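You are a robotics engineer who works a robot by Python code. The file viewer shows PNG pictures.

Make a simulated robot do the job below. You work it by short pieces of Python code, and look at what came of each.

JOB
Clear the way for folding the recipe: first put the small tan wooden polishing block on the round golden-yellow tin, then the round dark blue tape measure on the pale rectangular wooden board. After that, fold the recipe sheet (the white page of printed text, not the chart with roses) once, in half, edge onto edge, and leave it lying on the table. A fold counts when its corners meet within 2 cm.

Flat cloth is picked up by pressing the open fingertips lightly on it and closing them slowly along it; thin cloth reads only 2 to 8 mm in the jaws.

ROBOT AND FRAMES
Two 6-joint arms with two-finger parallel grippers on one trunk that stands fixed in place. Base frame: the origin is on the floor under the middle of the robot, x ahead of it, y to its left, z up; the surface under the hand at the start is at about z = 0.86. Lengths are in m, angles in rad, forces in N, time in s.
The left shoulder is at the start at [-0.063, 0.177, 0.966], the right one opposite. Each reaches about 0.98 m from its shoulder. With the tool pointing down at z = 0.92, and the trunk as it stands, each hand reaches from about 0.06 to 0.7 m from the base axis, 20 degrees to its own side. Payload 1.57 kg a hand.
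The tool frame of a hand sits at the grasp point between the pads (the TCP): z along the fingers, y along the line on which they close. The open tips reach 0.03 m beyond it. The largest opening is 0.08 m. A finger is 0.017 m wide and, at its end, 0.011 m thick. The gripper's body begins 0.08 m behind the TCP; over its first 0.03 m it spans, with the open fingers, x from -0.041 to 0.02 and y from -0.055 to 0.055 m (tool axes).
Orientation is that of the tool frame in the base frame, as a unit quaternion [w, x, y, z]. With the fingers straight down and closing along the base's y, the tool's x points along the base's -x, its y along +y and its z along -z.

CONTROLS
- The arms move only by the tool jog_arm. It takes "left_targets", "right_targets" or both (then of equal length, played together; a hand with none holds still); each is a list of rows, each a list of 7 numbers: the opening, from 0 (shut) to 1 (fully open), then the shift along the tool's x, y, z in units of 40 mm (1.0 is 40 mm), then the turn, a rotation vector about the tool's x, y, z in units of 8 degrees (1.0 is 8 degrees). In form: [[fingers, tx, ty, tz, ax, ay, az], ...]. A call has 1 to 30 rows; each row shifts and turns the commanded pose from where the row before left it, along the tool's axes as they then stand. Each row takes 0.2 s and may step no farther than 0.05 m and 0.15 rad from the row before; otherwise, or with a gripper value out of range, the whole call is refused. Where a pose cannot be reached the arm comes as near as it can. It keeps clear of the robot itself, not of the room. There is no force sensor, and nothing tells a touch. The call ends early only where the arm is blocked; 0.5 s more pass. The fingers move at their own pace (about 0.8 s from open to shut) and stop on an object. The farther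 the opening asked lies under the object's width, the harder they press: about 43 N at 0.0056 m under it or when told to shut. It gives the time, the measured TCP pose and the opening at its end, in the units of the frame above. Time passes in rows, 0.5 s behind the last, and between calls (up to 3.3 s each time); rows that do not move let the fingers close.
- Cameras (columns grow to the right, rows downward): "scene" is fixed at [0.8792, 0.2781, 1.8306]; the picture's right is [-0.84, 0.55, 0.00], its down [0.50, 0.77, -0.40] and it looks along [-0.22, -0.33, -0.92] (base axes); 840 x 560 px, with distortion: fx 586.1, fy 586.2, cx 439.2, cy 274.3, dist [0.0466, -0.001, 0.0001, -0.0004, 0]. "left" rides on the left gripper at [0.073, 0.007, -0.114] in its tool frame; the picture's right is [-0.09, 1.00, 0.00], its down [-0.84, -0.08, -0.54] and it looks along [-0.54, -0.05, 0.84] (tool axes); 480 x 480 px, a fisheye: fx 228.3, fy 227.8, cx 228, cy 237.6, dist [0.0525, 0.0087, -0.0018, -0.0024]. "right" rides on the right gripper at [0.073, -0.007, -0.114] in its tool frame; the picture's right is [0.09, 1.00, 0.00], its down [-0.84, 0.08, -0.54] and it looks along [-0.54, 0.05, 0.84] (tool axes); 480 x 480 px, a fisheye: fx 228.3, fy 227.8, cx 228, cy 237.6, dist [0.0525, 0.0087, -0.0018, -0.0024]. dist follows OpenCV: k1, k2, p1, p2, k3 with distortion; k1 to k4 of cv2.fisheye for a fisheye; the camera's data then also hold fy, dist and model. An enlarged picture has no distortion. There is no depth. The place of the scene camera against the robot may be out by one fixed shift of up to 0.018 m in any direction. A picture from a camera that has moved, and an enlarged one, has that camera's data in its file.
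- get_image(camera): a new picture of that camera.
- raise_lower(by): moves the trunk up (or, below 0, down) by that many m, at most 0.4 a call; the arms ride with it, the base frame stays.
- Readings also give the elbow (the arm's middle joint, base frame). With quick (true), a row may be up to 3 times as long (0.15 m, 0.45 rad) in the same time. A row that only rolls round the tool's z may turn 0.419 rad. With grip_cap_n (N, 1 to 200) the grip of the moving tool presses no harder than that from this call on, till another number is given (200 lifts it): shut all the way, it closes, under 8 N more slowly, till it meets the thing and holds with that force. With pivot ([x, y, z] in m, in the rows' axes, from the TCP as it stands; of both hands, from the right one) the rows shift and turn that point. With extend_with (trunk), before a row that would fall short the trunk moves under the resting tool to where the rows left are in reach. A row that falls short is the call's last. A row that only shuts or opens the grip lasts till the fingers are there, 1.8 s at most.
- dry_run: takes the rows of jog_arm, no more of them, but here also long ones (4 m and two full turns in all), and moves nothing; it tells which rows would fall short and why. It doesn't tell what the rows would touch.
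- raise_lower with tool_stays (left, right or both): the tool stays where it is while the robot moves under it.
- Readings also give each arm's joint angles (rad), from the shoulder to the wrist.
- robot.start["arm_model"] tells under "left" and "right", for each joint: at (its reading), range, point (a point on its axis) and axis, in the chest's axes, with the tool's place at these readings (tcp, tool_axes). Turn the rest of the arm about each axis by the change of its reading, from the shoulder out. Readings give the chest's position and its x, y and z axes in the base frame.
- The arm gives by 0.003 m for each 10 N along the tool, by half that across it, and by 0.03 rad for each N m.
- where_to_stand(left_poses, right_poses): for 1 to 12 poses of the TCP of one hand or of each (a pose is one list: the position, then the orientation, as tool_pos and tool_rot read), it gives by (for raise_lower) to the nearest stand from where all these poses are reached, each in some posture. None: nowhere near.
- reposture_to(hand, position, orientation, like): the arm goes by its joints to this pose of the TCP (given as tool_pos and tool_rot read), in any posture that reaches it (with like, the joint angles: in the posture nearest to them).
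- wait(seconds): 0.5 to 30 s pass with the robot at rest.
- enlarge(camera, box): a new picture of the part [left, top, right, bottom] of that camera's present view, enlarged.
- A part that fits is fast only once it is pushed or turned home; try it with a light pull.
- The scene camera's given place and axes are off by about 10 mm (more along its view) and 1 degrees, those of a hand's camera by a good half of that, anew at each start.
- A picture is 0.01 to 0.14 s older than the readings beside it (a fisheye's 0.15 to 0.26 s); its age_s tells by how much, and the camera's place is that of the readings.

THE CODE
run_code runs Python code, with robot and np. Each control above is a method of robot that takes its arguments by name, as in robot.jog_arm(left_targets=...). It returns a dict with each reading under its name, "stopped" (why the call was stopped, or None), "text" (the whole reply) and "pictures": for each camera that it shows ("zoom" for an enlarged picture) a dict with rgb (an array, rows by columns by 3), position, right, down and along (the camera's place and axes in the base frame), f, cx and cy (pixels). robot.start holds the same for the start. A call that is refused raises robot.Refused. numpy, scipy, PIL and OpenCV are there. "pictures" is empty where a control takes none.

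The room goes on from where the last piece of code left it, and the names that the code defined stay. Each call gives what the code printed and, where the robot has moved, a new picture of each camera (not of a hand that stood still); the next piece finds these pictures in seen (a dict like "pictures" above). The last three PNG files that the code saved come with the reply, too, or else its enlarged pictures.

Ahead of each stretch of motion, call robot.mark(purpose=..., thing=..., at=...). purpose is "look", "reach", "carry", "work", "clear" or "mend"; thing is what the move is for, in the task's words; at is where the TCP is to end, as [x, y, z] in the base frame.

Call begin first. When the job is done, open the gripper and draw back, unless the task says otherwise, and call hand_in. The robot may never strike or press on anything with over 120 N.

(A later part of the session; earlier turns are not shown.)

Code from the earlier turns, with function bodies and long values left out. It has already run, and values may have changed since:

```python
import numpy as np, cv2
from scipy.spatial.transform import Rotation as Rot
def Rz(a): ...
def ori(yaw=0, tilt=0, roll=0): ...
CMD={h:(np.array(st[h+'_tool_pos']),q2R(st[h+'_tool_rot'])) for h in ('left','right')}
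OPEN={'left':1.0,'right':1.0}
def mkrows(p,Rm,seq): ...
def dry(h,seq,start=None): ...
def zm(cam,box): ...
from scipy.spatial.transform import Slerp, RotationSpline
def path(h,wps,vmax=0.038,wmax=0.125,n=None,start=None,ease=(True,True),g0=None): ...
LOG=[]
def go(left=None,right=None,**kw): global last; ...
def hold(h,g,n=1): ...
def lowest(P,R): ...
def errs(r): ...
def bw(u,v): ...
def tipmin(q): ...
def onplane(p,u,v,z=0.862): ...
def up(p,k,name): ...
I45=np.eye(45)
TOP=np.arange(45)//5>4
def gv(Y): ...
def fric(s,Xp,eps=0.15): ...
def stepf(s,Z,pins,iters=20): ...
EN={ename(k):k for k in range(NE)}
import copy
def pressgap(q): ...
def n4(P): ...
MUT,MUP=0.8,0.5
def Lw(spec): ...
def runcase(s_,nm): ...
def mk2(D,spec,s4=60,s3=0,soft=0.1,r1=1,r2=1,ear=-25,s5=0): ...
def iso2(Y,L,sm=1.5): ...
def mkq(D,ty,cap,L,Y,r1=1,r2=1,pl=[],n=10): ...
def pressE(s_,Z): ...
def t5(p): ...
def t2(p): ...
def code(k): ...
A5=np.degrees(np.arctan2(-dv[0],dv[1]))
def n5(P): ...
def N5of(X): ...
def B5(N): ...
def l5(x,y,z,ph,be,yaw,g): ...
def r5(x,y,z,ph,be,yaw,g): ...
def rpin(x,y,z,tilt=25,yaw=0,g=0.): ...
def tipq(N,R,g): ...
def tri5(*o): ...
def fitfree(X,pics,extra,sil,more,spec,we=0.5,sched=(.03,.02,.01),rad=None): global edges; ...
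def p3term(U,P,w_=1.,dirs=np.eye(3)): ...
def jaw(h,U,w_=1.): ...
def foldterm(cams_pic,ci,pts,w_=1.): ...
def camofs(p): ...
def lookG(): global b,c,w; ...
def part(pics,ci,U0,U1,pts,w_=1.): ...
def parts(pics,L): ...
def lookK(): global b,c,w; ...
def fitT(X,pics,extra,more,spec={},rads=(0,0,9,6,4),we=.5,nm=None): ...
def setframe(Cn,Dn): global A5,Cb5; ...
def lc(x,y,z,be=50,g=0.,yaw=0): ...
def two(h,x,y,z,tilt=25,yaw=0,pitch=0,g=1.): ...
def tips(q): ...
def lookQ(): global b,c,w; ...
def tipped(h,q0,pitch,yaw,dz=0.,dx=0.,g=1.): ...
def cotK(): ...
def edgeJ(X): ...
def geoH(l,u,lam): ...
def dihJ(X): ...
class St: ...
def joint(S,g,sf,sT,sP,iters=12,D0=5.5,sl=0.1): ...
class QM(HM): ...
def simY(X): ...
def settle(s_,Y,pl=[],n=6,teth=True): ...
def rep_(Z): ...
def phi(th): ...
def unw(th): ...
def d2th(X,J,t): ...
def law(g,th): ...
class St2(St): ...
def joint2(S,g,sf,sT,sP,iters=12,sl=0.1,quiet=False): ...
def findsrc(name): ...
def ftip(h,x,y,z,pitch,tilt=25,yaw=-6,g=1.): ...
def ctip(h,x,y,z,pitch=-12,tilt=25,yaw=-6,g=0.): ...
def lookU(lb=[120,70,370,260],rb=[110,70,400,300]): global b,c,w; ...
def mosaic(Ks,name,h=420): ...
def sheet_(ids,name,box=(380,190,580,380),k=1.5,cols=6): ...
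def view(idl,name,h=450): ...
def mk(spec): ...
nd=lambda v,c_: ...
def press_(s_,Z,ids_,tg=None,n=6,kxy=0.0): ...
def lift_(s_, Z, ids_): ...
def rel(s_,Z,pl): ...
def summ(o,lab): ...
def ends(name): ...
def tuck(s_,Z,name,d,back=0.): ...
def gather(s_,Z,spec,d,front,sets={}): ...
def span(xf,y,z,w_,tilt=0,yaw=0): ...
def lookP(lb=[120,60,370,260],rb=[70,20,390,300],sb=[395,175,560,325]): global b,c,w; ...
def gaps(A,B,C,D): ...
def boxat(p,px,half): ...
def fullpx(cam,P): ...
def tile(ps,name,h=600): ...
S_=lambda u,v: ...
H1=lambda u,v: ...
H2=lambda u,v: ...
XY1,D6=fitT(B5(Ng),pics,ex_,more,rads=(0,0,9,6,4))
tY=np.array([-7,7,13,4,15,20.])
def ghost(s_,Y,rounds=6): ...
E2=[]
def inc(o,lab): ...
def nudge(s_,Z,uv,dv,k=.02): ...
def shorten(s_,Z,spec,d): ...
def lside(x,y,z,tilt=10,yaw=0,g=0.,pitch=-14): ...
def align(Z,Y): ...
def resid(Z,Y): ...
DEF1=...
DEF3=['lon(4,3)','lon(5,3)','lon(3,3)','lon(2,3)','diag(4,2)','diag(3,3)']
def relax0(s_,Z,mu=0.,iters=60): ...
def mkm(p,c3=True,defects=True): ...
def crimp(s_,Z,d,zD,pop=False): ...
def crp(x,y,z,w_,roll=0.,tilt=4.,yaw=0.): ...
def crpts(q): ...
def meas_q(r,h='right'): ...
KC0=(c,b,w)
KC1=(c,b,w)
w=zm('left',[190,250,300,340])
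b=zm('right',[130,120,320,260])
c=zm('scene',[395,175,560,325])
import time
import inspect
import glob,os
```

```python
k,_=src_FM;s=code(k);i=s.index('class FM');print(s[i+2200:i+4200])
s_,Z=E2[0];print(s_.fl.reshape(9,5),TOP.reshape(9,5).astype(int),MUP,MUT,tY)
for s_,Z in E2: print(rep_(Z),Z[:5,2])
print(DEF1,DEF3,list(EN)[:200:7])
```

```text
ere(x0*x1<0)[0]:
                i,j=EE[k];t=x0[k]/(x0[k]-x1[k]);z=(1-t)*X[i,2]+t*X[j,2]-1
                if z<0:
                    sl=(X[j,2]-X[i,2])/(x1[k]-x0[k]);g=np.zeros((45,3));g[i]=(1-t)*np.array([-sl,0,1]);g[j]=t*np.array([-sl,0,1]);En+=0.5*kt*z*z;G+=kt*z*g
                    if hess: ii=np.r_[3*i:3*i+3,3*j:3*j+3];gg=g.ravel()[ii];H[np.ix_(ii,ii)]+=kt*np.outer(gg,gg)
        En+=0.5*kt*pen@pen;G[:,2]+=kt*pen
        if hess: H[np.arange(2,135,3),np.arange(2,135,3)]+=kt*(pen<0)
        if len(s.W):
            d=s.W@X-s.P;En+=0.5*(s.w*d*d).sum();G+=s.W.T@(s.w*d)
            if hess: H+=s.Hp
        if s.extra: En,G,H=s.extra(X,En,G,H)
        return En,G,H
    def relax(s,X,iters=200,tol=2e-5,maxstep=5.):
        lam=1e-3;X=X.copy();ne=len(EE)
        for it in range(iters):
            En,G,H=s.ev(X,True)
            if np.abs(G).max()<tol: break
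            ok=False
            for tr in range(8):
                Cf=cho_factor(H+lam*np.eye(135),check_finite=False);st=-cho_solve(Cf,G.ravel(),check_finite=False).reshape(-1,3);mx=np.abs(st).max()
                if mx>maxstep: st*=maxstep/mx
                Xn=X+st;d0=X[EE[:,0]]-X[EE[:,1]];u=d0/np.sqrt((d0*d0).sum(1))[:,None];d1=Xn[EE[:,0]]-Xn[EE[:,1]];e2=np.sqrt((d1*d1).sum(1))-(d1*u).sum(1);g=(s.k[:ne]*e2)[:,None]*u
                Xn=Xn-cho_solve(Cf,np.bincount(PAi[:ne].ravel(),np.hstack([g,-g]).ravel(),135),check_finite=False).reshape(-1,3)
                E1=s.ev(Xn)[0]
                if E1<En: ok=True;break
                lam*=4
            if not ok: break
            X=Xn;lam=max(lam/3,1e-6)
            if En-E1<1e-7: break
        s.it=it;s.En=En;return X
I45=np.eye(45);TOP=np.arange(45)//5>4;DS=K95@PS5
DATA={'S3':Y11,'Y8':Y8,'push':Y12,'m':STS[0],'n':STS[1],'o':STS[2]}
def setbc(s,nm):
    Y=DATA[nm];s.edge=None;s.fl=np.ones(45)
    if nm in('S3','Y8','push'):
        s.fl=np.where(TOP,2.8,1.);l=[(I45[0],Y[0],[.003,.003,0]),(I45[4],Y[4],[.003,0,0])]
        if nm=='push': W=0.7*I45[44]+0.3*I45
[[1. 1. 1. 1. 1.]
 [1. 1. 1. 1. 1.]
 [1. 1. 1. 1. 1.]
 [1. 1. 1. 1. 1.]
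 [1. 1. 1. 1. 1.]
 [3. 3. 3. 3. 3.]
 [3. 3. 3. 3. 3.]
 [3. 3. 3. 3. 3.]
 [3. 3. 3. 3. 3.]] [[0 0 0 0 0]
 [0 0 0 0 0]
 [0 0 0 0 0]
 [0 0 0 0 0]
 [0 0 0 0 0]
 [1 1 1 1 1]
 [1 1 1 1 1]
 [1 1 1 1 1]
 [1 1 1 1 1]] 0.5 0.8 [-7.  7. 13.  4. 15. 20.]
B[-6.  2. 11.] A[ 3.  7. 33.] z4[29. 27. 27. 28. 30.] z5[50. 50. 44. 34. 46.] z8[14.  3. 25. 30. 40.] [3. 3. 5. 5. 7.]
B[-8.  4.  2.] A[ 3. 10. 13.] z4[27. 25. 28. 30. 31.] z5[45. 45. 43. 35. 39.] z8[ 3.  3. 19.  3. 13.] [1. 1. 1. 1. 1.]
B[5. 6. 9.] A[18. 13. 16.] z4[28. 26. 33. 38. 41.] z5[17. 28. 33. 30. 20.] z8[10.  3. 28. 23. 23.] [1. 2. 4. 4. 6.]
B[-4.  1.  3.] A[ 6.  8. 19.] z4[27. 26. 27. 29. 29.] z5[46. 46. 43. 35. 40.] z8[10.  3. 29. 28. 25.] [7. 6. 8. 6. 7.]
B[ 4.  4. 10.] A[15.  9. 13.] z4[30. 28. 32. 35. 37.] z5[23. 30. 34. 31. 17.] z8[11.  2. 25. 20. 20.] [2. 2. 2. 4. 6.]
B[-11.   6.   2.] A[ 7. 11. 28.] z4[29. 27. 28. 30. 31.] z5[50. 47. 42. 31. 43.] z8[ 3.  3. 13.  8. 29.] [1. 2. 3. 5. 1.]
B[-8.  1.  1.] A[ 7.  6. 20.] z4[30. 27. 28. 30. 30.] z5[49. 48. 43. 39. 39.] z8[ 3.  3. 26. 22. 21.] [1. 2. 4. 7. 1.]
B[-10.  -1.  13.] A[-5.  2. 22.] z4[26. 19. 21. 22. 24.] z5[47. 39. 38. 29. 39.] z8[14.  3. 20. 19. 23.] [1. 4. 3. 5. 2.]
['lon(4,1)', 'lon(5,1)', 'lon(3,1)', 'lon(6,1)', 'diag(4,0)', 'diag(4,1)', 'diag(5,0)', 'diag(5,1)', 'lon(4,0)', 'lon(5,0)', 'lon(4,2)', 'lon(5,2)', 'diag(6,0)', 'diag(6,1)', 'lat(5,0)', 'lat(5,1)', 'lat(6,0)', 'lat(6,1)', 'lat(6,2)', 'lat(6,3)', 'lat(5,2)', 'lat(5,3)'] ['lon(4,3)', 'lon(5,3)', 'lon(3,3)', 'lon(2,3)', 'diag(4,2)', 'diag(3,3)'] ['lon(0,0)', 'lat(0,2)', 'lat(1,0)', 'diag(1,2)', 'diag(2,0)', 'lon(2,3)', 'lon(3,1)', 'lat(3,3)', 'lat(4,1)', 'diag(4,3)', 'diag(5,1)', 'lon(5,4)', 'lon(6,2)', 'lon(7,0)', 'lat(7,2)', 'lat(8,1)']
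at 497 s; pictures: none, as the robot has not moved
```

```python
t0=time.time()
def stepc(s,Z,up_,pins=None,iters=25):
    """with a rough layer contact: up_=+1 if the flap (rows 5-8) is on top"""
    s.pin(pins) if pins else s.pin([(I45[0],Z[0],[0,0,0])]);f0=fric(s,Z)
    pr=[(5*(8-i)+j,5*i+j) for i in range(3) for j in range(5)]
    a=np.array([p[0] if up_>0 else p[1] for p in pr]);bb=np.array([p[1] if up_>0 else p[0] for p in pr])
    def f(X,En,G,H):
        En,G,H=f0(X,En,G,H);pen=np.minimum(X[a,2]-X[bb,2]-1.8,0);En+=.15*pen@pen;G[a,2]+=.3*pen;G[bb,2]-=.3*pen
        if H is not None:
            m_=.3*(pen<0);H[3*a+2,3*a+2]+=m_;H[3*bb+2,3*bb+2]+=m_;H[3*a+2,3*bb+2]-=m_;H[3*bb+2,3*a+2]-=m_
        return En,G,H
    s.extra=f;Z=s.relax(Z,iters=iters,tol=1e-4);s.extra=None;return Z
def flipm(s_,Z):
    s_=copy.copy(s_);s_.fl=np.ones(45);Y=Z*[1,-1,-1]
    # tilt so that the front edge and the belly are level
    fr=Y[40:45].mean(0);be=Y[25:30].mean(0);an=np.arctan2(fr[2]-be[2],fr[0]-be[0]);Y=Y@Rot.from_rotvec([0,an,0]).as_matrix().T;Y[:,2]+=1-Y[:,2].min()
    for k_ in (.01,.001): s_.teth=(Y,k_);Y=stepc(s_,Y,-1)
    s_.teth=None
    for i in range(6): Y=stepc(s_,Y,-1)
    return s_,Y
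FL=[flipm(*e) for e in E2]
for (s_,Z),(s2,Y) in zip(E2,FL):
    print(np.r_[gv(Z)],'->',np.r_[gv(Y*[1,-1,-1])],Y[:5,2],Y[40:,2])
print(time.time()-t0)
```

```text
[-6.  2. 11.  3.  7. 33.] -> [18. -3.  8. 19.  4. 53.] [28. 37. 42. 49. 54.] [20. 35.  6.  5.  1.]
[-8.  4.  2.  3. 10. 13.] -> [-13.   8.   2.   3.  11.  16.] [26. 21. 19. 14. 16.] [25. 19.  6. 13.  1.]
[ 5.  6.  9. 18. 13. 16.] -> [292. -12.  13. 280.  -9.  47.] [19. 25. 28. 35. 48.] [ 5. 23.  2.  2.  1.]
[-4.  1.  3.  6.  8. 19.] -> [15. -0.  9. 18.  7. 38.] [29. 35. 35. 39. 41.] [20. 33.  6.  4.  3.]
[ 4.  4. 10. 15.  9. 13.] -> [49.  5.  8. 54. 10. 60.] [20. 33. 44. 53. 61.] [12. 31.  4.  3.  1.]
[-11.   6.   2.   7.  11.  28.] -> [ 6.  2.  2.  8.  5. 27.] [21. 24. 25. 22. 27.] [19. 19.  5. 15.  1.]
[-8.  1.  1.  7.  6. 20.] -> [ 9.  2.  2. 17.  7. 38.] [31. 35. 35. 34. 39.] [29. 34.  9.  7.  1.]
[-10.  -1.  13.  -5.   2.  22.] -> [10. -1. 15. 15.  6. 31.] [34. 36. 39. 37. 40.] [19. 34. 10. 12.  8.]
0.843193531036377
at 497 s; pictures: none, as the robot has not moved
```

```python
np.set_printoptions(precision=2,suppress=True,linewidth=220)
def crm(q):
    P,R,g=q;s_=max((-1,1),key=lambda s:(Rz(-A5)@R@[0,s,0])[1]);Q=Rz(-A5)@R
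    return 'roll %.2f tilt %.2f w %.1f'%(np.degrees(np.arcsin(-s_*Q[2,1])),np.degrees(np.arcsin(Q[0,2])),g*80),[n5(P+R@[0,y_,0.03]).round(1) for y_ in (s_*(g*.04+.011),s_*g*.04,-s_*g*.04,-s_*(g*.04+.011))]
for r in LOG[-6:]: print(r.get('time'),*crm(meas_q(r)))
print(*crm(crp(1,-154,-5,40.2,0,3)))
up(KC1[1],2,'a.png');up(KC0[1],2,'b.png')
```

```text
None roll 0.36 tilt -0.33 w 63.5 [array([ -21.7, -223.8,   65.5]), array([ -32.7, -223.8,   65.5]), array([ -96.2, -223.8,   65.9]), array([-107.2, -223.8,   66. ])]
None roll 2.03 tilt 2.95 w 52.0 [array([   0.3, -153.2,    0.1]), array([   0.4, -164.2,    0.5]), array([   0.8, -216.2,    2.4]), array([   0.8, -227.2,    2.8])]
None roll -0.39 tilt 2.72 w 43.2 [array([   0.7, -155. ,    0.6]), array([   0.7, -166. ,    0.5]), array([   0.8, -209.2,    0.2]), array([   0.8, -220.2,    0.1])]
None roll -0.14 tilt 2.65 w 38.6 [array([   0.2, -155.8,   -0.3]), array([   0.2, -166.8,   -0.3]), array([   0.3, -205.4,   -0.4]), array([   0.3, -216.4,   -0.4])]
None roll -9.64 tilt 2.87 w 52.4 [array([   1.7, -153.2,   14.4]), array([   1.7, -164.1,   12.5]), array([   1.8, -215.7,    3.8]), array([   1.9, -226.6,    1.9])]
None roll -17.08 tilt 2.57 w 52.4 [array([   1.6, -154.9,   25.1]), array([   1.6, -165.4,   21.8]), array([   1.6, -215.5,    6.5]), array([   1.6, -226. ,    3.2])]
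roll -0.00 tilt 3.00 w 40.2 [array([   1., -154.,   -5.]), array([   1., -165.,   -5.]), array([   1. , -205.2,   -5. ]), array([   1. , -216.2,   -5. ])]
at 497 s; pictures: a.png, b.png
```

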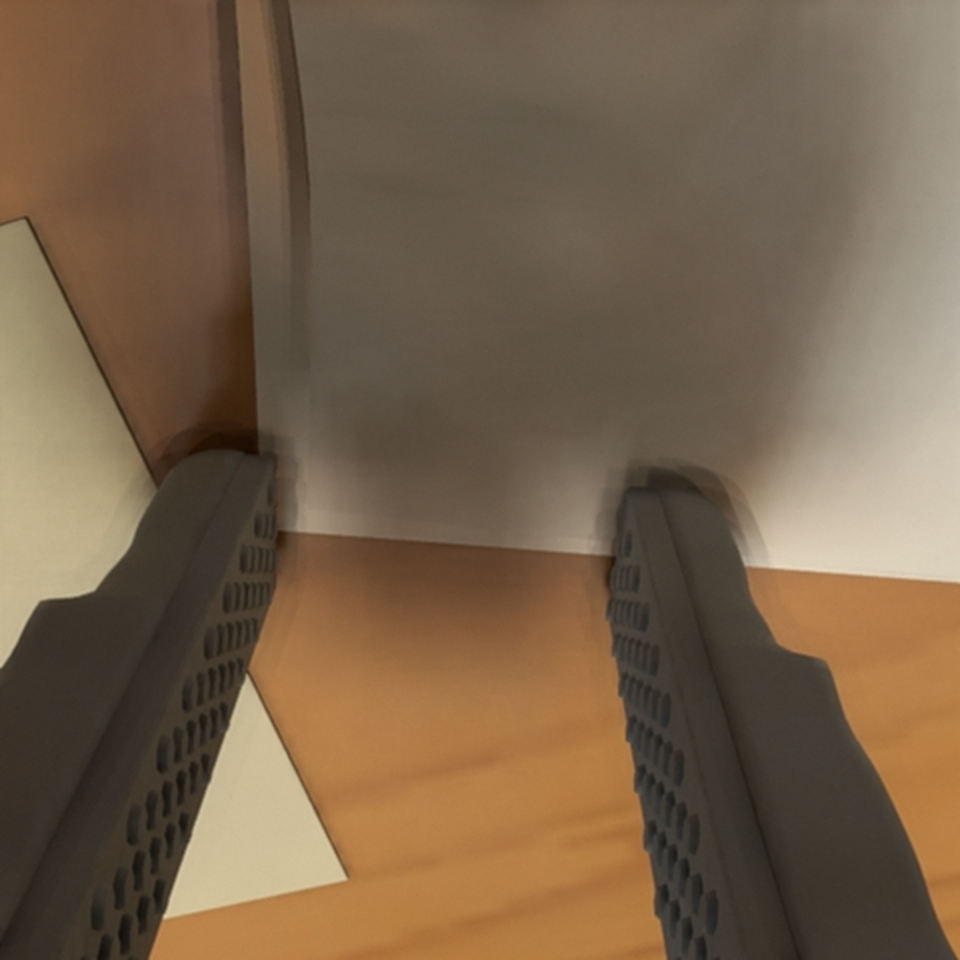

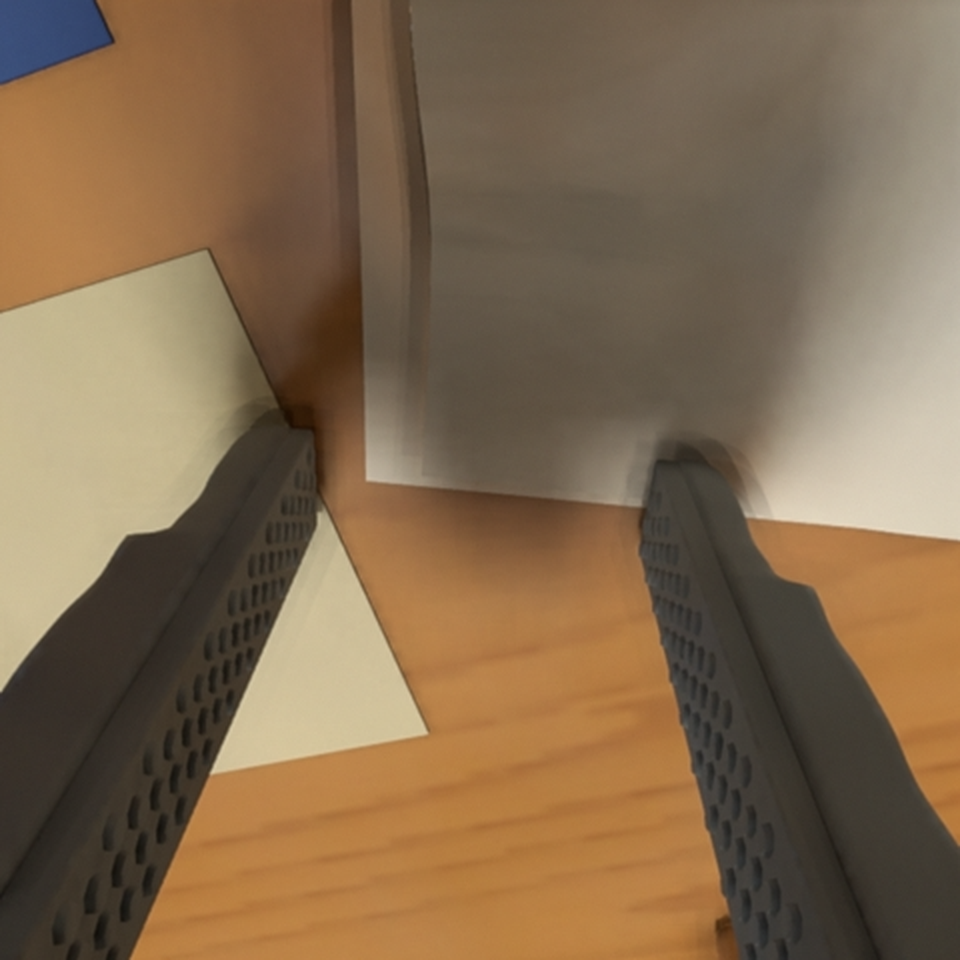

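```python
import re
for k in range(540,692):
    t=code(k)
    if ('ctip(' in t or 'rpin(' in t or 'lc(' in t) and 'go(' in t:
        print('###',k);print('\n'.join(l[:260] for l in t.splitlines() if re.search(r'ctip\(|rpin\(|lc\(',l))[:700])
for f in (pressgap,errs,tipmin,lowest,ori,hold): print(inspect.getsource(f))
b0=KC0[1];print('D pinned',n5(onplane(b0,*t2((366,481)),0.861)),'edge at pin',n5(onplane(b0,*t2((640,505)),0.862)))
```

```text
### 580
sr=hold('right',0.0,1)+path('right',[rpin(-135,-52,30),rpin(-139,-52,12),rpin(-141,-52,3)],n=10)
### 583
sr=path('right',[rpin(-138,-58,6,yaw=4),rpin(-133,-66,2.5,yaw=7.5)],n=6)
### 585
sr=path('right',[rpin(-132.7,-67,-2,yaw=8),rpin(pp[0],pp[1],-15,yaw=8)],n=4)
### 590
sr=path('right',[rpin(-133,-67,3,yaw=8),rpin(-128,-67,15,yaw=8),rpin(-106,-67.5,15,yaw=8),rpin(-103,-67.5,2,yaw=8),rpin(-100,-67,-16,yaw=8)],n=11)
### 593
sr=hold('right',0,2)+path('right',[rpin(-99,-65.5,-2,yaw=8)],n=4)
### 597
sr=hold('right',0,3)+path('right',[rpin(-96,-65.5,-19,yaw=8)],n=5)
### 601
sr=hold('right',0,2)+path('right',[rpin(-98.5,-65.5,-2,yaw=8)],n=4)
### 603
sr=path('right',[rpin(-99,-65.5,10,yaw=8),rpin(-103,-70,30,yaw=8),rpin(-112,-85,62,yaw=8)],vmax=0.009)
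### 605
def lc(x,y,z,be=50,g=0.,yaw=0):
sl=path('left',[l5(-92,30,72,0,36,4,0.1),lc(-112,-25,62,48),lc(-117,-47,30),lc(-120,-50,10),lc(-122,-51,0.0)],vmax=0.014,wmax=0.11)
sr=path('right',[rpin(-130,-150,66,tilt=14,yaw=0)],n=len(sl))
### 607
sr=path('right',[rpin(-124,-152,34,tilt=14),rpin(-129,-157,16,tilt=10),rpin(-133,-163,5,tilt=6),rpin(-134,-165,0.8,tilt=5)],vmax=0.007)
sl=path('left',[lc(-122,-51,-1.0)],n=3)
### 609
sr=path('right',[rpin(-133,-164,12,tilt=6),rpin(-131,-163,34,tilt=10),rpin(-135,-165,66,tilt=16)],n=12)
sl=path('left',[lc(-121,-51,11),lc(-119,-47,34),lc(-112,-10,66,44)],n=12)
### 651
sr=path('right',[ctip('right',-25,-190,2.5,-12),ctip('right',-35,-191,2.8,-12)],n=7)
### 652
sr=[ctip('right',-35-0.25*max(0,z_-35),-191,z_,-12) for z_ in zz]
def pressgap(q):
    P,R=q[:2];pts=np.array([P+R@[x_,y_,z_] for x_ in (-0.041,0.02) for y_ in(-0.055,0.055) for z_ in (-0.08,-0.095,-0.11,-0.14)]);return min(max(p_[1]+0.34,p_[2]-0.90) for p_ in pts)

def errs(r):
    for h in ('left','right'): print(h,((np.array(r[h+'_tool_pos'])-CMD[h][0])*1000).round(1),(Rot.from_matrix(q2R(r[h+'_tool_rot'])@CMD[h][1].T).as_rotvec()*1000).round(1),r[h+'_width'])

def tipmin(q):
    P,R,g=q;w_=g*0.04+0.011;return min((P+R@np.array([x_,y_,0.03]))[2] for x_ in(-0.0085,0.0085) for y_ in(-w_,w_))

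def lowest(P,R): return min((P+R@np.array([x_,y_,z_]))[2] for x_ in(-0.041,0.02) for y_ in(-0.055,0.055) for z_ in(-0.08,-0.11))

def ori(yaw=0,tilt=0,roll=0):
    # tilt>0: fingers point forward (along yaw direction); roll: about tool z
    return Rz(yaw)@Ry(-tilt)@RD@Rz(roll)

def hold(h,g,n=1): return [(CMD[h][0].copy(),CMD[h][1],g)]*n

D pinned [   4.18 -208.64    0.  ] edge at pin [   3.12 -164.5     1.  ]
at 497 s; pictures: none, as the robot has not moved
```

```python
np.set_printoptions(precision=0,suppress=True,linewidth=220)
def crimp2(s_,Z,d,hold13=True):
    s_=copy.copy(s_);s_.L=s_.L.copy();L0=s_.L[EN['lat(0,3)']];P3=Z[3]*[1,1,0]+[0,0,1];W=bw(290,160)
    pl=lambda a:[(I45[3],P3,[.1,.1,.3]),(I45[4],np.array([Z[4,0],0,1.]),[.1,0,.3]),(W,np.array([0,0,3.]),[0,0,.3*a]),(I45[8],np.array([0,0,1.]),[0,0,.3*hold13])]
    for a in (.003,.03,1): Z=stepf(s_,Z,pl(a))
    for a in (.25,.5,.75,1): s_.L[EN['lat(0,3)']]=L0-a*d;Z=stepf(s_,Z,pl(1))
    Zp=Z.copy();Z=rel(s_,Z,[(I45[3],Z),(W,Z)])
    return s_,Z,Zp
for d in (1,2,3,5):
    o=[crimp2(s_,Z,d) for s_,Z in E2]
    print('d',d,'D z',np.array([x[1][4,2]-Z[4,2] for x,(s_,Z) in zip(o,E2)]),'apex',np.array([x[1][8,2] for x in o]));inc([np.r_[gv(x[1])] for x in o],'d %d'%d)
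print(o[1][2][:20,2].reshape(4,5));print(o[1][1][:20,2].reshape(4,5))
np.set_printoptions(precision=1,suppress=True,linewidth=220)
for pt in (-14,-8,0):
    ql=ctip('left',-3,-153,-14,pt,22,0);print(pt,dry('left',[ctip('left',-3,-153,60,pt,22,0),ql])['text'][:200])
qr=ctip('right',3,-214,-7,0,25,0);print(dry('right',[ctip('right',3,-214,40,0,25,0),qr])['text'][:300],pressgap(qr))
print(n5(CMD['left'][0]),n5(CMD['right'][0]))
```

```text
d 1 D z [-6. -0.  5.  7. -6. -0. -0. -1.] apex [ 7.  4. -0.  0.  6.  5.  6.  5.]
d 1                        d [-1.  2.  0.  0.  0. -2.] -> [-8.  9. 13.  4. 15. 18.] 3D [30. 38. 21. 21. 29. 25. 23. 26.] pass 0 plan 7
d 2 D z [-6. -0.  9. 11. -6.  3. -0. -1.] apex [ 9.  7. -0.  0.  8.  0.  9.  7.]
d 2                        d [-1.  2.  0.  1. -0. -4.] -> [-8.  9. 13.  5. 15. 16.] 3D [30. 32. 20. 18. 28. 23. 21. 26.] pass 2 plan 7
d 3 D z [-6. -0. 11. 15. -6.  7. -0. -1.] apex [11.  9. -0.  0.  9. -0. 11.  9.]
d 3                        d [-2.  2. -1.  1. -1. -5.] -> [-9.  9. 12.  5. 14. 15.] 3D [29. 37. 20. 16. 27. 19. 21. 26.] pass 3 plan 7
d 5 D z [-6. -0. 15. 16. -6. 13.  0. -1.] apex [14. 13. -0. -0. 12. -0. 12. 11.]
d 5                        d [-2.  4. -2.  1. -2. -8.] -> [-9. 11. 11.  5. 13. 12.] 3D [26. 36. 20. 16. 30. 17. 20. 26.] pass 3 plan 7
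[[ 1.  4.  2.  1.  0.]
 [ 1.  7. -1.  7.  0.]
 [ 2.  7. -2. -0.  1.]
 [ 3.  2.  1.  2.  4.]]
[[ 1.  3.  3.  8.  1.]
 [ 1.  6.  1. 13.  3.]
 [ 1.  6. -0.  7.  1.]
 [ 2.  2.  0.  2.  3.]]
-14 left hand would fall short: row 1 (row 1: the arm is stretched; short by 0.052 m and 0.035 rad; another posture of the arm reaches the last pose; with extend_with the robot looks for a place from whic
-8 left hand would fall short: row 1, 2 (row 1: the arm is stretched; short by 0.136 m and 0.087 rad; the last pose is in reach with the trunk moved by 0.05 m; with extend_with the robot looks for a plac
0 left hand would fall short: row 1, 2 (row 1: the arm is stretched; short by 0.176 m and 0.157 rad; no clear posture reaches the last pose from here; it does with the tool turned by [-0.175, -0.454, 0.
every row is in reach 0.048833746564013514
[-58.1  49.3  69.7] [  -0.6 -200.1   41.3]
at 497 s; pictures: scene
```

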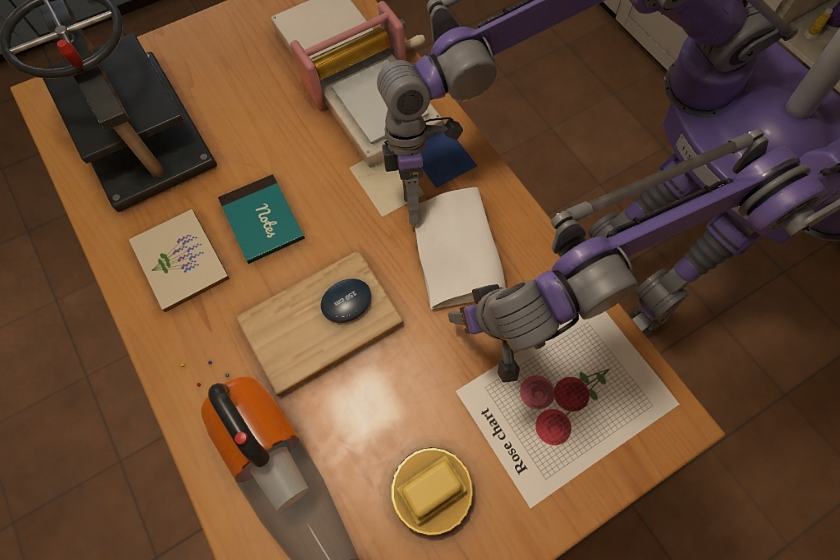

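```python
np.set_printoptions(precision=0,suppress=True,linewidth=220)
def popm(s_,Z,i=8):
    W=bw(297-37,157.5) if i==8 else I45[i];P0=Z[i].copy();Q0=W@Z
    for a in np.linspace(0,1,7)[1:]: Z=stepf(s_,Z,[(I45[i],P0+a*(P0*[1,1,0]+[0,0,1]-P0),[.001,.001,.6]),(W,Q0+a*(Q0*[1,1,0]+[0,0,3]-Q0),[.001,.001,.3])],iters=40)
    Zp=Z.copy();return s_,rel(s_,Z,[(I45[i],Z),(W,Z)]),Zp
for d in (2,3,5):
    o=[popm(*crimp2(s_,Z,d)[:2]) for s_,Z in E2]
    print('d',d,'D z',np.array([x[1][4,2]-Z[4,2] for x,(s_,Z) in zip(o,E2)]),'apex',np.array([x[1][8,2] for x in o]),'pressed D',np.array([x[2][4,2] for x in o]));inc([np.r_[gv(x[1])] for x in o],'d %d'%d)
    print(np.array([np.r_[gv(x[1])]-np.r_[gv(Z)] for x,(s_,Z) in zip(o,E2)]).T)
print(o[1][2][:20,2].reshape(4,5));print(o[1][1][:20,2].reshape(4,5))
np.set_printoptions(precision=1,suppress=True,linewidth=220)
```

```text
d 2 D z [-6. -0.  9. 11. -6.  3. -0. -1.] apex [ 9.  7. -0.  0.  8.  0.  9.  7.] pressed D [-1.  1. 17. 19. -0.  4. -0.  1.]
d 2                        d [-1.  4.  0.  0.  0. -1.] -> [-8. 11. 13.  4. 15. 19.] 3D [32. 35. 19. 16. 32. 23. 21. 39.] pass 2 plan 5
[[ -1. -10.   3.   3.   7.  -3.  -3.  -1.]
 [  2.   4.   5.   2.   8.   2.   5.   5.]
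 [  2.   0.   1.  -3.   1.  -0.   0. -12.]
 [ -1.  -1.   1.   1.  10.  -1.  -3.  12.]
 [  0.  -0.  -1.   0.   3.   0.   2.   5.]
 [  7.  12. -13. -18.   2.  -4. -10.   9.]]
d 3 D z [-6. -0. 11. 15. -6.  7. -0. -1.] apex [11.  9. -0.  0.  9. -0. 11.  9.] pressed D [-1.  1. 19. 23. -1.  9. -1.  0.]
d 3                        d [-1.  5. -1.  0. -0. -3.] -> [-8. 12. 12.  4. 15. 17.] 3D [30. 34. 18. 16. 33. 19. 20. 39.] pass 3 plan 5
[[ -1. -11.   6.   4.   9.  -4.  -3.  -2.]
 [  2.   4.   6.   3.   9.   3.   5.   5.]
 [  2.   0.   0.  -6.  -1.  -1.  -1. -12.]
 [ -1.  -2.   3.   2.  14.  -1.  -3.  13.]
 [ -1.  -1.  -2.  -1.   3.  -0.   1.   5.]
 [  7.  11. -17. -21.   1.  -8. -10.   9.]]
d 5 D z [-6. -0. 15. 21. -6. 13. -0. -1.] apex [14. 13. -0.  0. 12. -0. 11. 11.] pressed D [-2. -0. 24. 29. -2. 16. -1. -1.]
d 5                        d [ 2.  6. -3.  4. -2. -6.] -> [-5. 13. 10.  8. 13. 14.] 3D [28. 33. 19. 14. 35. 19. 19. 39.] pass 4 plan 5
[[ -1. -12.   9.   5.  14.  -4.   5.  -1.]
 [  2.   5.   7.   3.  11.   4.   6.   6.]
 [  1.   0.  -0. -12.  -3.  -3.  -6. -13.]
 [ -1.  -2.   5.   3.  19.  -1.   5.  14.]
 [ -3.  -3.  -4.  -2.   2.  -1.   1.   3.]
 [  5.  11. -22. -26.  -0. -12. -13.   9.]]
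[[ 1.  4.  2.  0. -0.]
 [ 2.  8. -1.  5.  0.]
 [ 4.  8. -2. -1.  0.]
 [ 6.  4.  1.  1.  1.]]
[[ 1.  3.  3.  8.  1.]
 [ 1.  6.  1. 13.  3.]
 [ 1.  6. -0.  7.  1.]
 [ 2.  2.  0.  2.  3.]]
at 497 s; pictures: none, as the robot has not moved
```

```python
np.set_printoptions(precision=0,suppress=True,linewidth=220)
def popm(s_,Z,i=8,zt=-8):
    W=bw(297-37,157.5);P0=Z[i].copy();Q0=W@Z
    for a in np.linspace(0,1,9)[1:]: Z=stepf(s_,Z,[(I45[i],P0+a*(P0*[1,1,0]+[0,0,zt]-P0),[.001,.001,3]),(W,Q0+a*(Q0*[1,1,0]+[0,0,3]-Q0),[.001,.001,.3])],iters=40)
    Z=stepf(s_,Z,[(I45[i],Z[i]*[1,1,0]+[0,0,1],[.001,.001,3]),(W,Q0*[1,1,0]+[0,0,3],[.001,.001,.3])],iters=60)
    Zp=Z.copy();return s_,rel(s_,Z,[(I45[i],Z),(W,Z)]),Zp
for d in (0,2,3,5):
    o=[popm(*crimp2(s_,Z,d)[:2]) for s_,Z in E2]
    print('d',d,'D z',np.array([x[1][4,2]-Z[4,2] for x,(s_,Z) in zip(o,E2)]),'apex',np.array([x[1][8,2] for x in o]),'pressed D',np.array([x[2][4,2] for x in o]));inc([np.r_[gv(x[1])] for x in o],'d %d'%d)
    print(np.array([np.r_[gv(x[1])]-np.r_[gv(Z)] for x,(s_,Z) in zip(o,E2)]).T)
print(o[1][2][:20,2].reshape(4,5));print(o[1][1][:20,2].reshape(4,5))
np.set_printoptions(precision=1,suppress=True,linewidth=220)
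```

```text
d 0 D z [ 0. -0. -3. -0. -4. -0. -0. -0.] apex [ 0.  1. -0.  0. -0.  2.  4.  3.] pressed D [9. 1. 4. 7. 5. 1. 1. 1.]
d 0                        d [-1.  3.  0.  0.  2. -1.] -> [-8. 10. 13.  4. 17. 19.] 3D [26. 34. 32. 21. 38. 26. 22. 38.] pass 0 plan 4
[[ -1. -11.  19.   3.  15.  -2.  -2.  -0.]
 [  1.   3.   6.   2.  10.   1.   5.   3.]
 [  1.   0.  -2.   4.   1.   0.  -0. -12.]
 [ -2.  -1.  19.   0.  21.   0.  -2.  11.]
 [  1.   1.   2.   2.   7.   1.   4.   5.]
 [  1.  10.  -5.  -8.  -1.  -1. -10.   8.]]
d 2 D z [11. 10.  6. 11.  9.  3.  7.  7.] apex [-0.  0. -1.  0. -0.  0. -0.  0.] pressed D [20. 11. 14. 19. 16.  5. 10.  9.]
d 2                        d [ -1.   4.  -2.   0.   0. -11.] -> [-8. 11. 11.  4. 15.  9.] 3D [19. 27. 27. 16. 26. 23. 20. 37.] pass 2 plan 4
[[ -2. -11.  21.   4.  10.  -3.  -2.  -1.]
 [  2.   4.   6.   2.   9.   2.   5.   5.]
 [ -5.   0.  -2.  -3.  -5.  -0.   0. -12.]
 [ -2.  -1.  18.   1.  13.  -1.  -2.  12.]
 [  0.   0.  -1.   0.   3.   0.   3.   6.]
 [ -8.   2. -15. -18. -14.  -4. -17.   5.]]
d 3 D z [15. 15.  8. 15. 10.  7. 16. 18.] apex [-0.  0. -1.  0. -0. -0.  0.  0.] pressed D [23. 17. 18. 23. 20. 10. 18. 21.]
d 3                        d [ -0.   4.  -5.   0.  -0. -13.] -> [-7. 11.  8.  4. 15.  7.] 3D [18. 26. 26. 15. 26. 19. 17. 28.] pass 4 plan 4
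[[ -2. -12.  21.   4.  12.  -4.  -3.   1.]
 [  2.   5.   7.   2.  10.   3.   5.   4.]
 [ -8.   0.  -2.  -6.  -3.  -1.  -8. -28.]
 [ -2.  -1.  17.   2.  15.  -1.  -2.  13.]
 [ -1.  -1.  -1.  -1.   3.  -0.   2.   3.]
 [-10.  -3. -18. -21. -16.  -8. -25.  -6.]]
d 5 D z [20. 21. 12. 21. 14. 13. 24. 24.] apex [-0.  0. -1.  0. -1. -0.  0.  0.] pressed D [28. 24. 22. 29. 24. 16. 27. 27.]
d 5                        d [  4.   4.  -8.   2.  -2. -18.] -> [-3. 11.  5.  6. 13.  3.] 3D [14. 28. 24. 14. 28. 19. 14. 26.] pass 4 plan 4
[[ -2. -14.  22.   5.  15.  -4.   8.   3.]
 [  3.   6.   9.   3.  12.   4.   3.   4.]
 [-14.  -0.  -2. -12.  -4.  -3. -20. -33.]
 [ -2.  -1.  17.   3.  18.  -1.   1.  13.]
 [ -2.  -2.  -3.  -3.   2.  -1.  -2.   1.]
 [-15.  -8. -22. -26. -21. -12. -32. -10.]]
[[ 1. 11. 13. 15. 24.]
 [ 2. 11.  4.  1. 14.]
 [ 1.  8.  0.  1.  7.]
 [ 1.  1. -0.  1.  2.]]
[[ 1. 10. 12. 13. 22.]
 [ 2. 11.  4.  0. 13.]
 [ 1.  8.  0.  1.  7.]
 [ 1.  1.  1.  2.  4.]]
at 497 s; pictures: none, as the robot has not moved
```

```python
def dry2(sl,sr):
    n=max(len(sl),len(sr));sl=sl+[sl[-1]]*(n-len(sl));sr=sr+[sr[-1]]*(n-len(sr))
    return robot.dry_run(left_targets=mkrows(*CMD['left'],sl),right_targets=mkrows(*CMD['right'],sr))['text']
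qr1=ctip('right',2,-222,42,0,24,0)
Rm_=Slerp([0,1],Rot.from_matrix([CMD['right'][1],qr1[1]]))
q_a=(CMD['right'][0]+[0,0,0.02],Rm_([0.08]).as_matrix()[0],0.55)
q_b=(0.5*(CMD['right'][0]+qr1[0])+[0,0,0.028],Rm_([0.55]).as_matrix()[0],0.25)
sr=path('right',[q_a,q_b,qr1],vmax=0.012,wmax=0.135);print(len(sr),min(pressgap(q) for q in sr),[round((tipmin(q)-0.861)*1000) for q in sr])
for pt in (-14,-20,-26,-32):
    sl=path('left',[ctip('left',-35,-20,66,-10+pt*.3,23,4,0.3),ctip('left',-14,-115,58,pt*.9,22,0,0.05),ctip('left',-4,-150,30,pt,22,0),ctip('left',-3,-153,-14,pt,22,0)],n=24)
    print(pt,dry2(sl,sr+[ctip('right',2,-214,z_,0,24,0) for z_ in (20,0)])[:420])
```

```text
15 0.06549995658977703 [6, 14, 25, 32, 38, 44, 48, 50, 51, 51, 50, 48, 45, 43, 42]
-14 left hand would fall short: row 5, 8, 10 (row 5: the arm is stretched; short by 0.007 m and 0.017 rad; another posture of the arm reaches the last pose; with extend_with the robot looks for a place from which the rows are in reach)
-20 every row is in reach
-26 every row is in reach
-32 every row is in reach
at 497 s; pictures: scene
```

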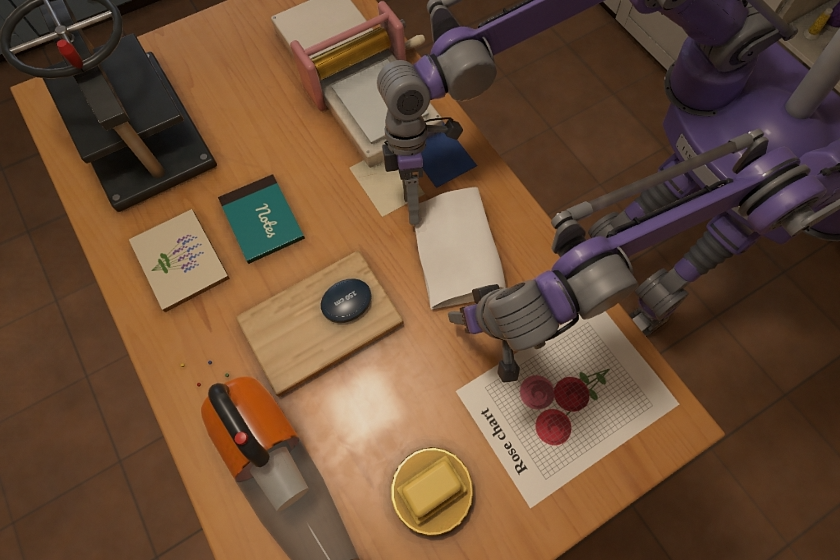

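```python
PT=-21
lp=lambda x,y,z,g=0.:ctip('left',x,y,z,PT,22,0,g)
sl=path('left',[(CMD['left'][0]+[0.002,-0.008,0.016],CMD['left'][1],0.42),ctip('left',-32,-30,66,-17,23,4,0.25),ctip('left',-14,-115,56,-20,22,0,0.),lp(-4,-150,28),lp(-3,-153,1.5)],vmax=0.016)
sr=path('right',[q_a,q_b,ctip('right',2,-221,36,0,24,0)],vmax=0.012,wmax=0.135)
sr=sr[:-2]+path('right',[ctip('right',2,-221,36,0,24,0),ctip('right',2,-221,22,0,24,0)],start=sr[-3][:2],g0=sr[-3][2],n=len(sl)-len(sr)+2,ease=(False,True))
t_=dry2(sl,sr);print(len(sl),len(sr),t_,[round((tipmin(q)-0.861)*1000) for q in sl],[round((tipmin(q)-0.861)*1000) for q in sr])
assert t_.startswith('every')
robot.mark(purpose='mend',thing='recipe sheet',at=[float(v) for v in sl[-1][0]])
r=go(left=sl,right=sr);errs(r)
lookP(lb=[110,130,350,330],rb=[110,130,350,330])
```

```text
19 19 every row is in reach [40, 50, 57, 61, 63, 65, 66, 66, 65, 63, 61, 58, 55, 48, 38, 25, 13, 5, 1] [6, 14, 25, 32, 38, 44, 48, 50, 51, 50, 48, 44, 41, 40, 39, 36, 29, 24, 22]
left [ 0.6 -0.2  0.9] err mm [-2.5 -0.5 -0.8] rot deg [-0.3  0.2 -0.4] w 0.0
right [ 0.6 -0.2  0.9] err mm [1.  0.9 1.5] rot deg [-0.1  0.1 -0.1] w 0.0
stopped: None clock 501.0 chest [-0.0928, -0.0005, 0.9713]
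left [-2.5 -0.5 -0.8] [-5.9  3.1 -6.2] 0.0
right [1.  0.9 1.5] [-2.6  1.9 -1.2] 0.0
at 501 s; pictures: scene, right, left, c.png, l.png, r.png
```

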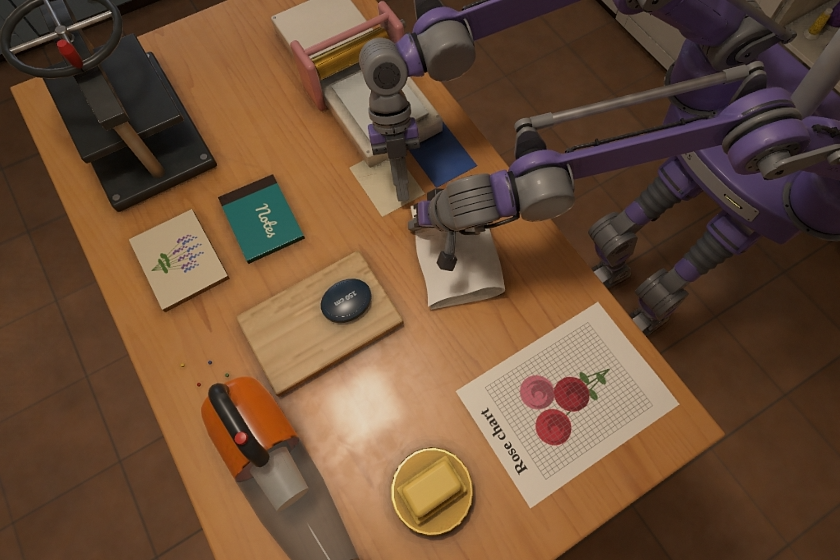

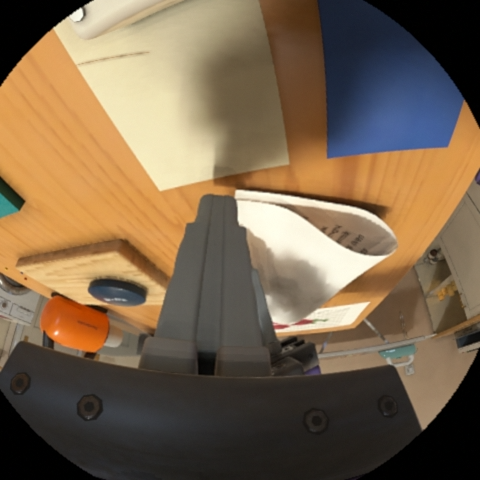

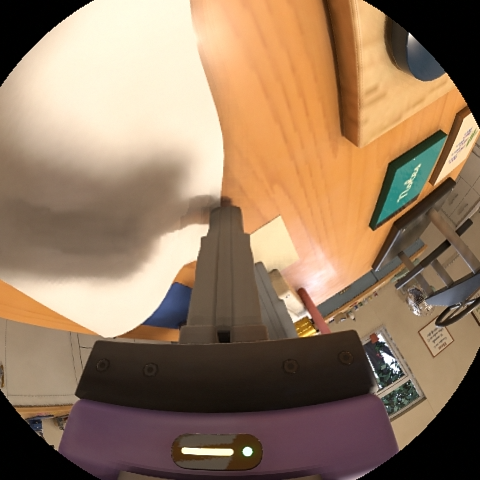

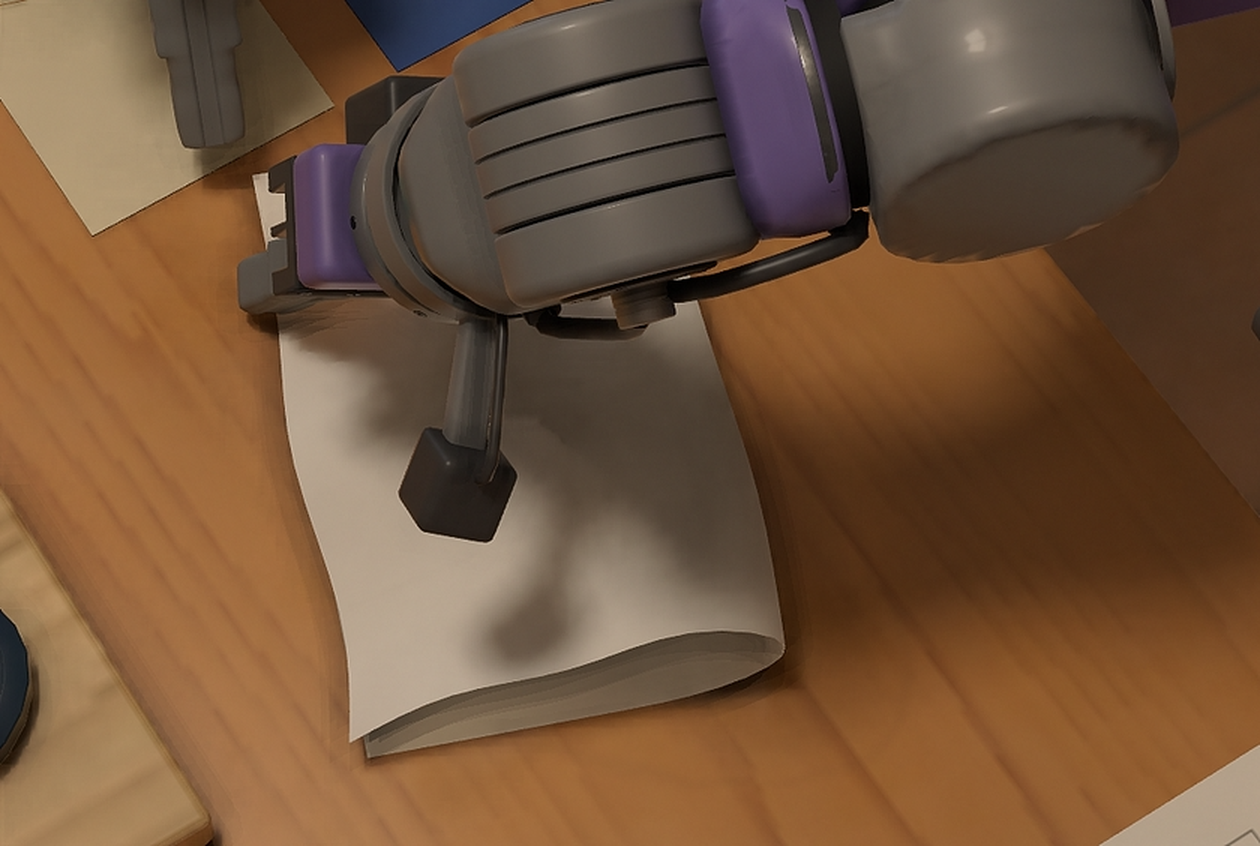

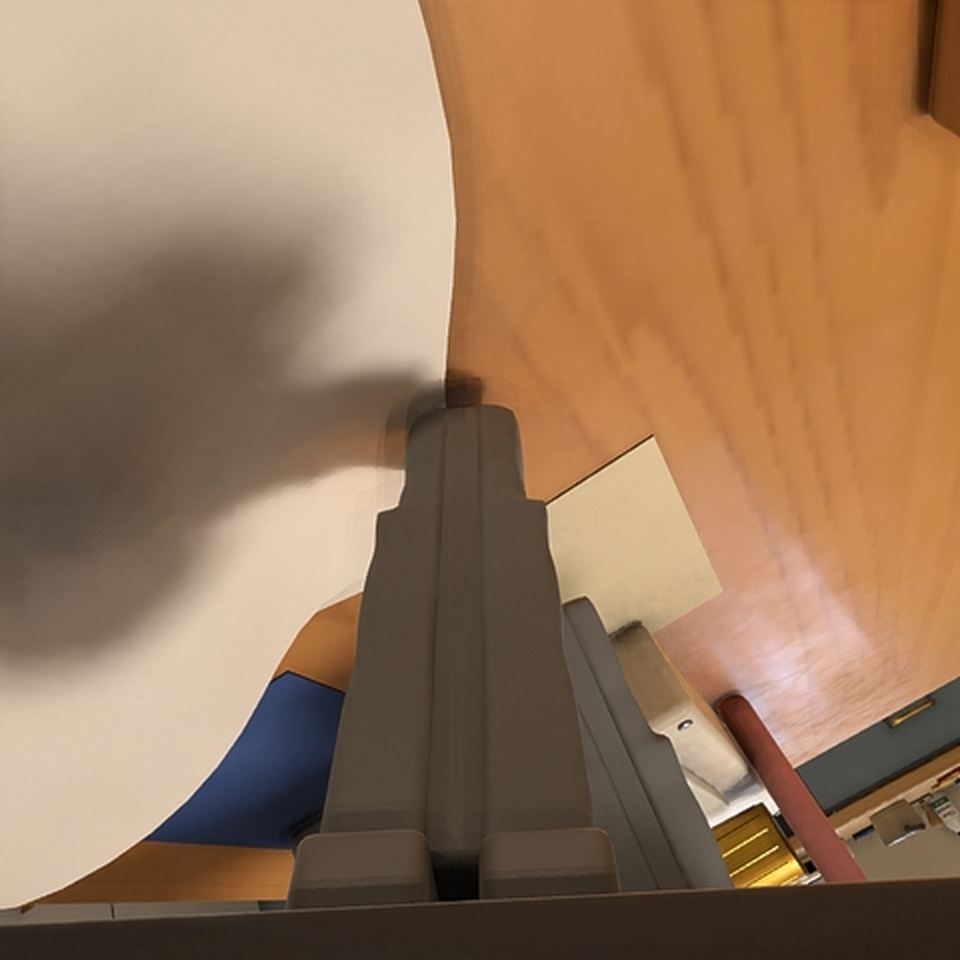

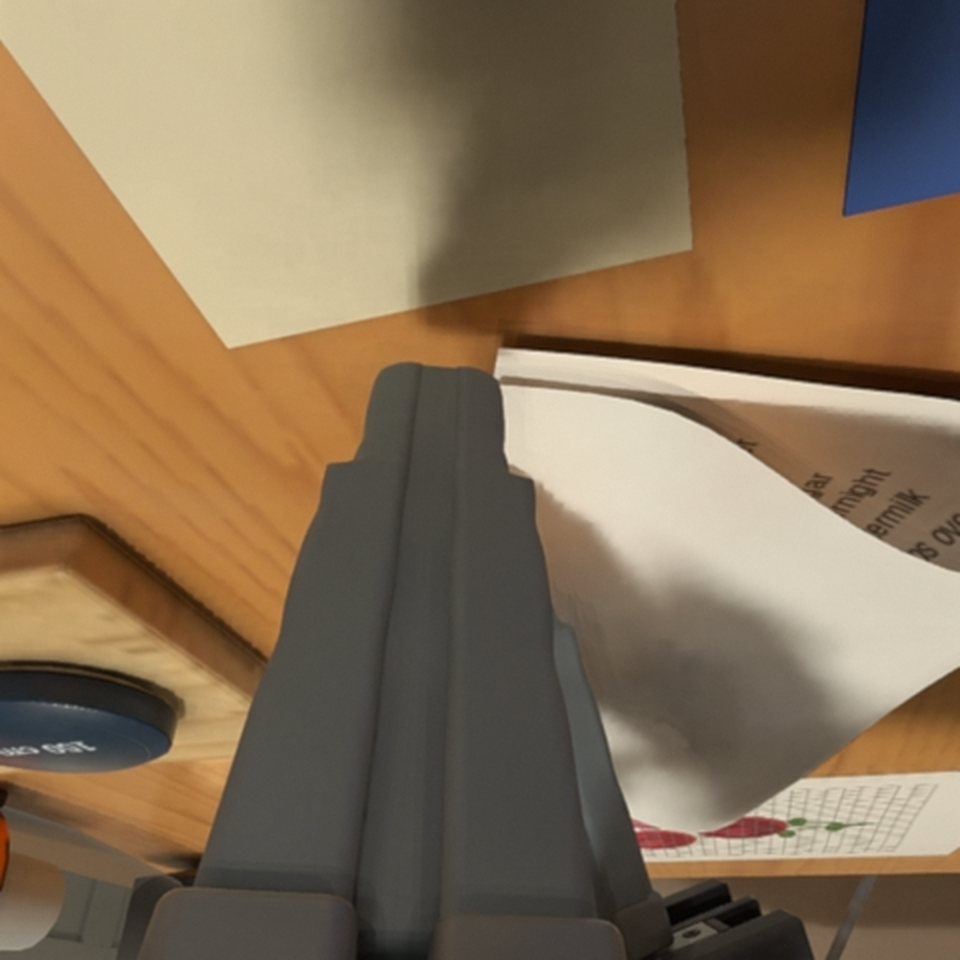

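```python
KD0=(c,b,w)
print('D',tri5((c,*t5((253,175))),(b,*t2((499,348)))))
for z_ in (0,2,4,6): print(z_,n5(onplane(b,*t2((499,348)),0.861+z_/1000)),n5(onplane(b,*t2((503,388)),0.861+(z_+2)/1000)))
print('card',n5(onplane(b,*t2((692,249)),0.861)),n5(onplane(b,*t2((229,348)),0.861)))
print('edge at pin (left cam)',n5(onplane(w,*t2((446,400)),0.863)),'scene',n5(onplane(c,*t5((279,318)),0.863)),'C',n5(onplane(c,*t5((368,758)),0.861)))
def tipof(r,h,y_=0.):
    P,R,g=meas_q(r,h);return n5(P+R@[0.0085,y_,0.03])
print(tipof(r,'left',0.01),tipof(r,'left',-0.01),tipof(r,'right'))
z1=zm('right',[215,180,275,220]);z2=zm('scene',[418,190,448,222]);z3=zm('left',[200,185,250,225]);tile([z1,z2,z3],'m1.png')
```

```text
D (array([   1. , -205.6,    4.2]), array([1.1, 1.1]))
0 [   1.6 -201.7    0. ] [  -0.3 -192.2    2. ]
2 [   1.8 -203.6    2. ] [  -0.1 -194.3    4. ]
4 [   2.  -205.5    4. ] [   0.2 -196.5    6. ]
6 [   2.3 -207.4    6. ] [   0.4 -198.6    8. ]
card [ -29.6 -228.9    0. ] [  56.7 -195.8    0. ]
edge at pin (left cam) [   3.9 -153.8    2. ] scene [   0.7 -152.4    2. ] C [0.6 2.8 0. ]
[  13.5 -154.6    7.9] [  -5.2 -154.5    0.7] [  12.6 -219.9   23.5]
[(480, 480, 3), (564, 840, 3), (480, 480, 3)] [(600, 600, 3), (600, 893, 3), (600, 600, 3)]
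at 501 s; pictures: none, as the robot has not moved
```

```python
rw=lambda y,z,x=0.5,tl=30:ctip('right',x-10,y,z,0,tl,0)
sl=path('left',[lp(-2.5,-153,-11)],n=7)
sr=path('right',[rw(-213,10,1.5,29),rw(-214,1.0)],n=7)
t_=dry2(sl,sr);print(t_,pressgap(sr[-1]))
assert t_.startswith('every')
robot.mark(purpose='mend',thing='recipe sheet',at=[float(v) for v in sr[-1][0]])
r=go(left=sl,right=sr);errs(r);print(tipof(r,'left',-0.01),tipof(r,'right'))
b=zm('right',[170,150,310,250]);up(b,2,'r.png');c=zm('scene',[395,175,560,325]);up(c,1.5,'c.png');w=zm('left',[170,150,310,270]);up(w,1.5,'l.png')
```

```text
every row is in reach 0.0515127944162882
left [ 0.6 -0.2  0.9] err mm [-2.6  0.2 10.8] rot deg [-0.9 -0.3 -0.2] w 0.0
right [ 0.6 -0.2  0.9] err mm [ 1.6  2.  -0.5] rot deg [-0.2  0.2 -0.1] w 0.0
stopped: None clock 503.4 chest [-0.0935, -0.0002, 0.9712]
left [-2.6  0.2 10.8] [-15.1  -4.7  -4. ] 0.0
right [ 1.6  2.  -0.5] [-3.6  4.2 -2.1] 0.0
[  -4.7 -154.1   -0.2] [   1.2 -211.7    0.4]
at 503 s; pictures: scene, right, r.png, c.png, l.png
```

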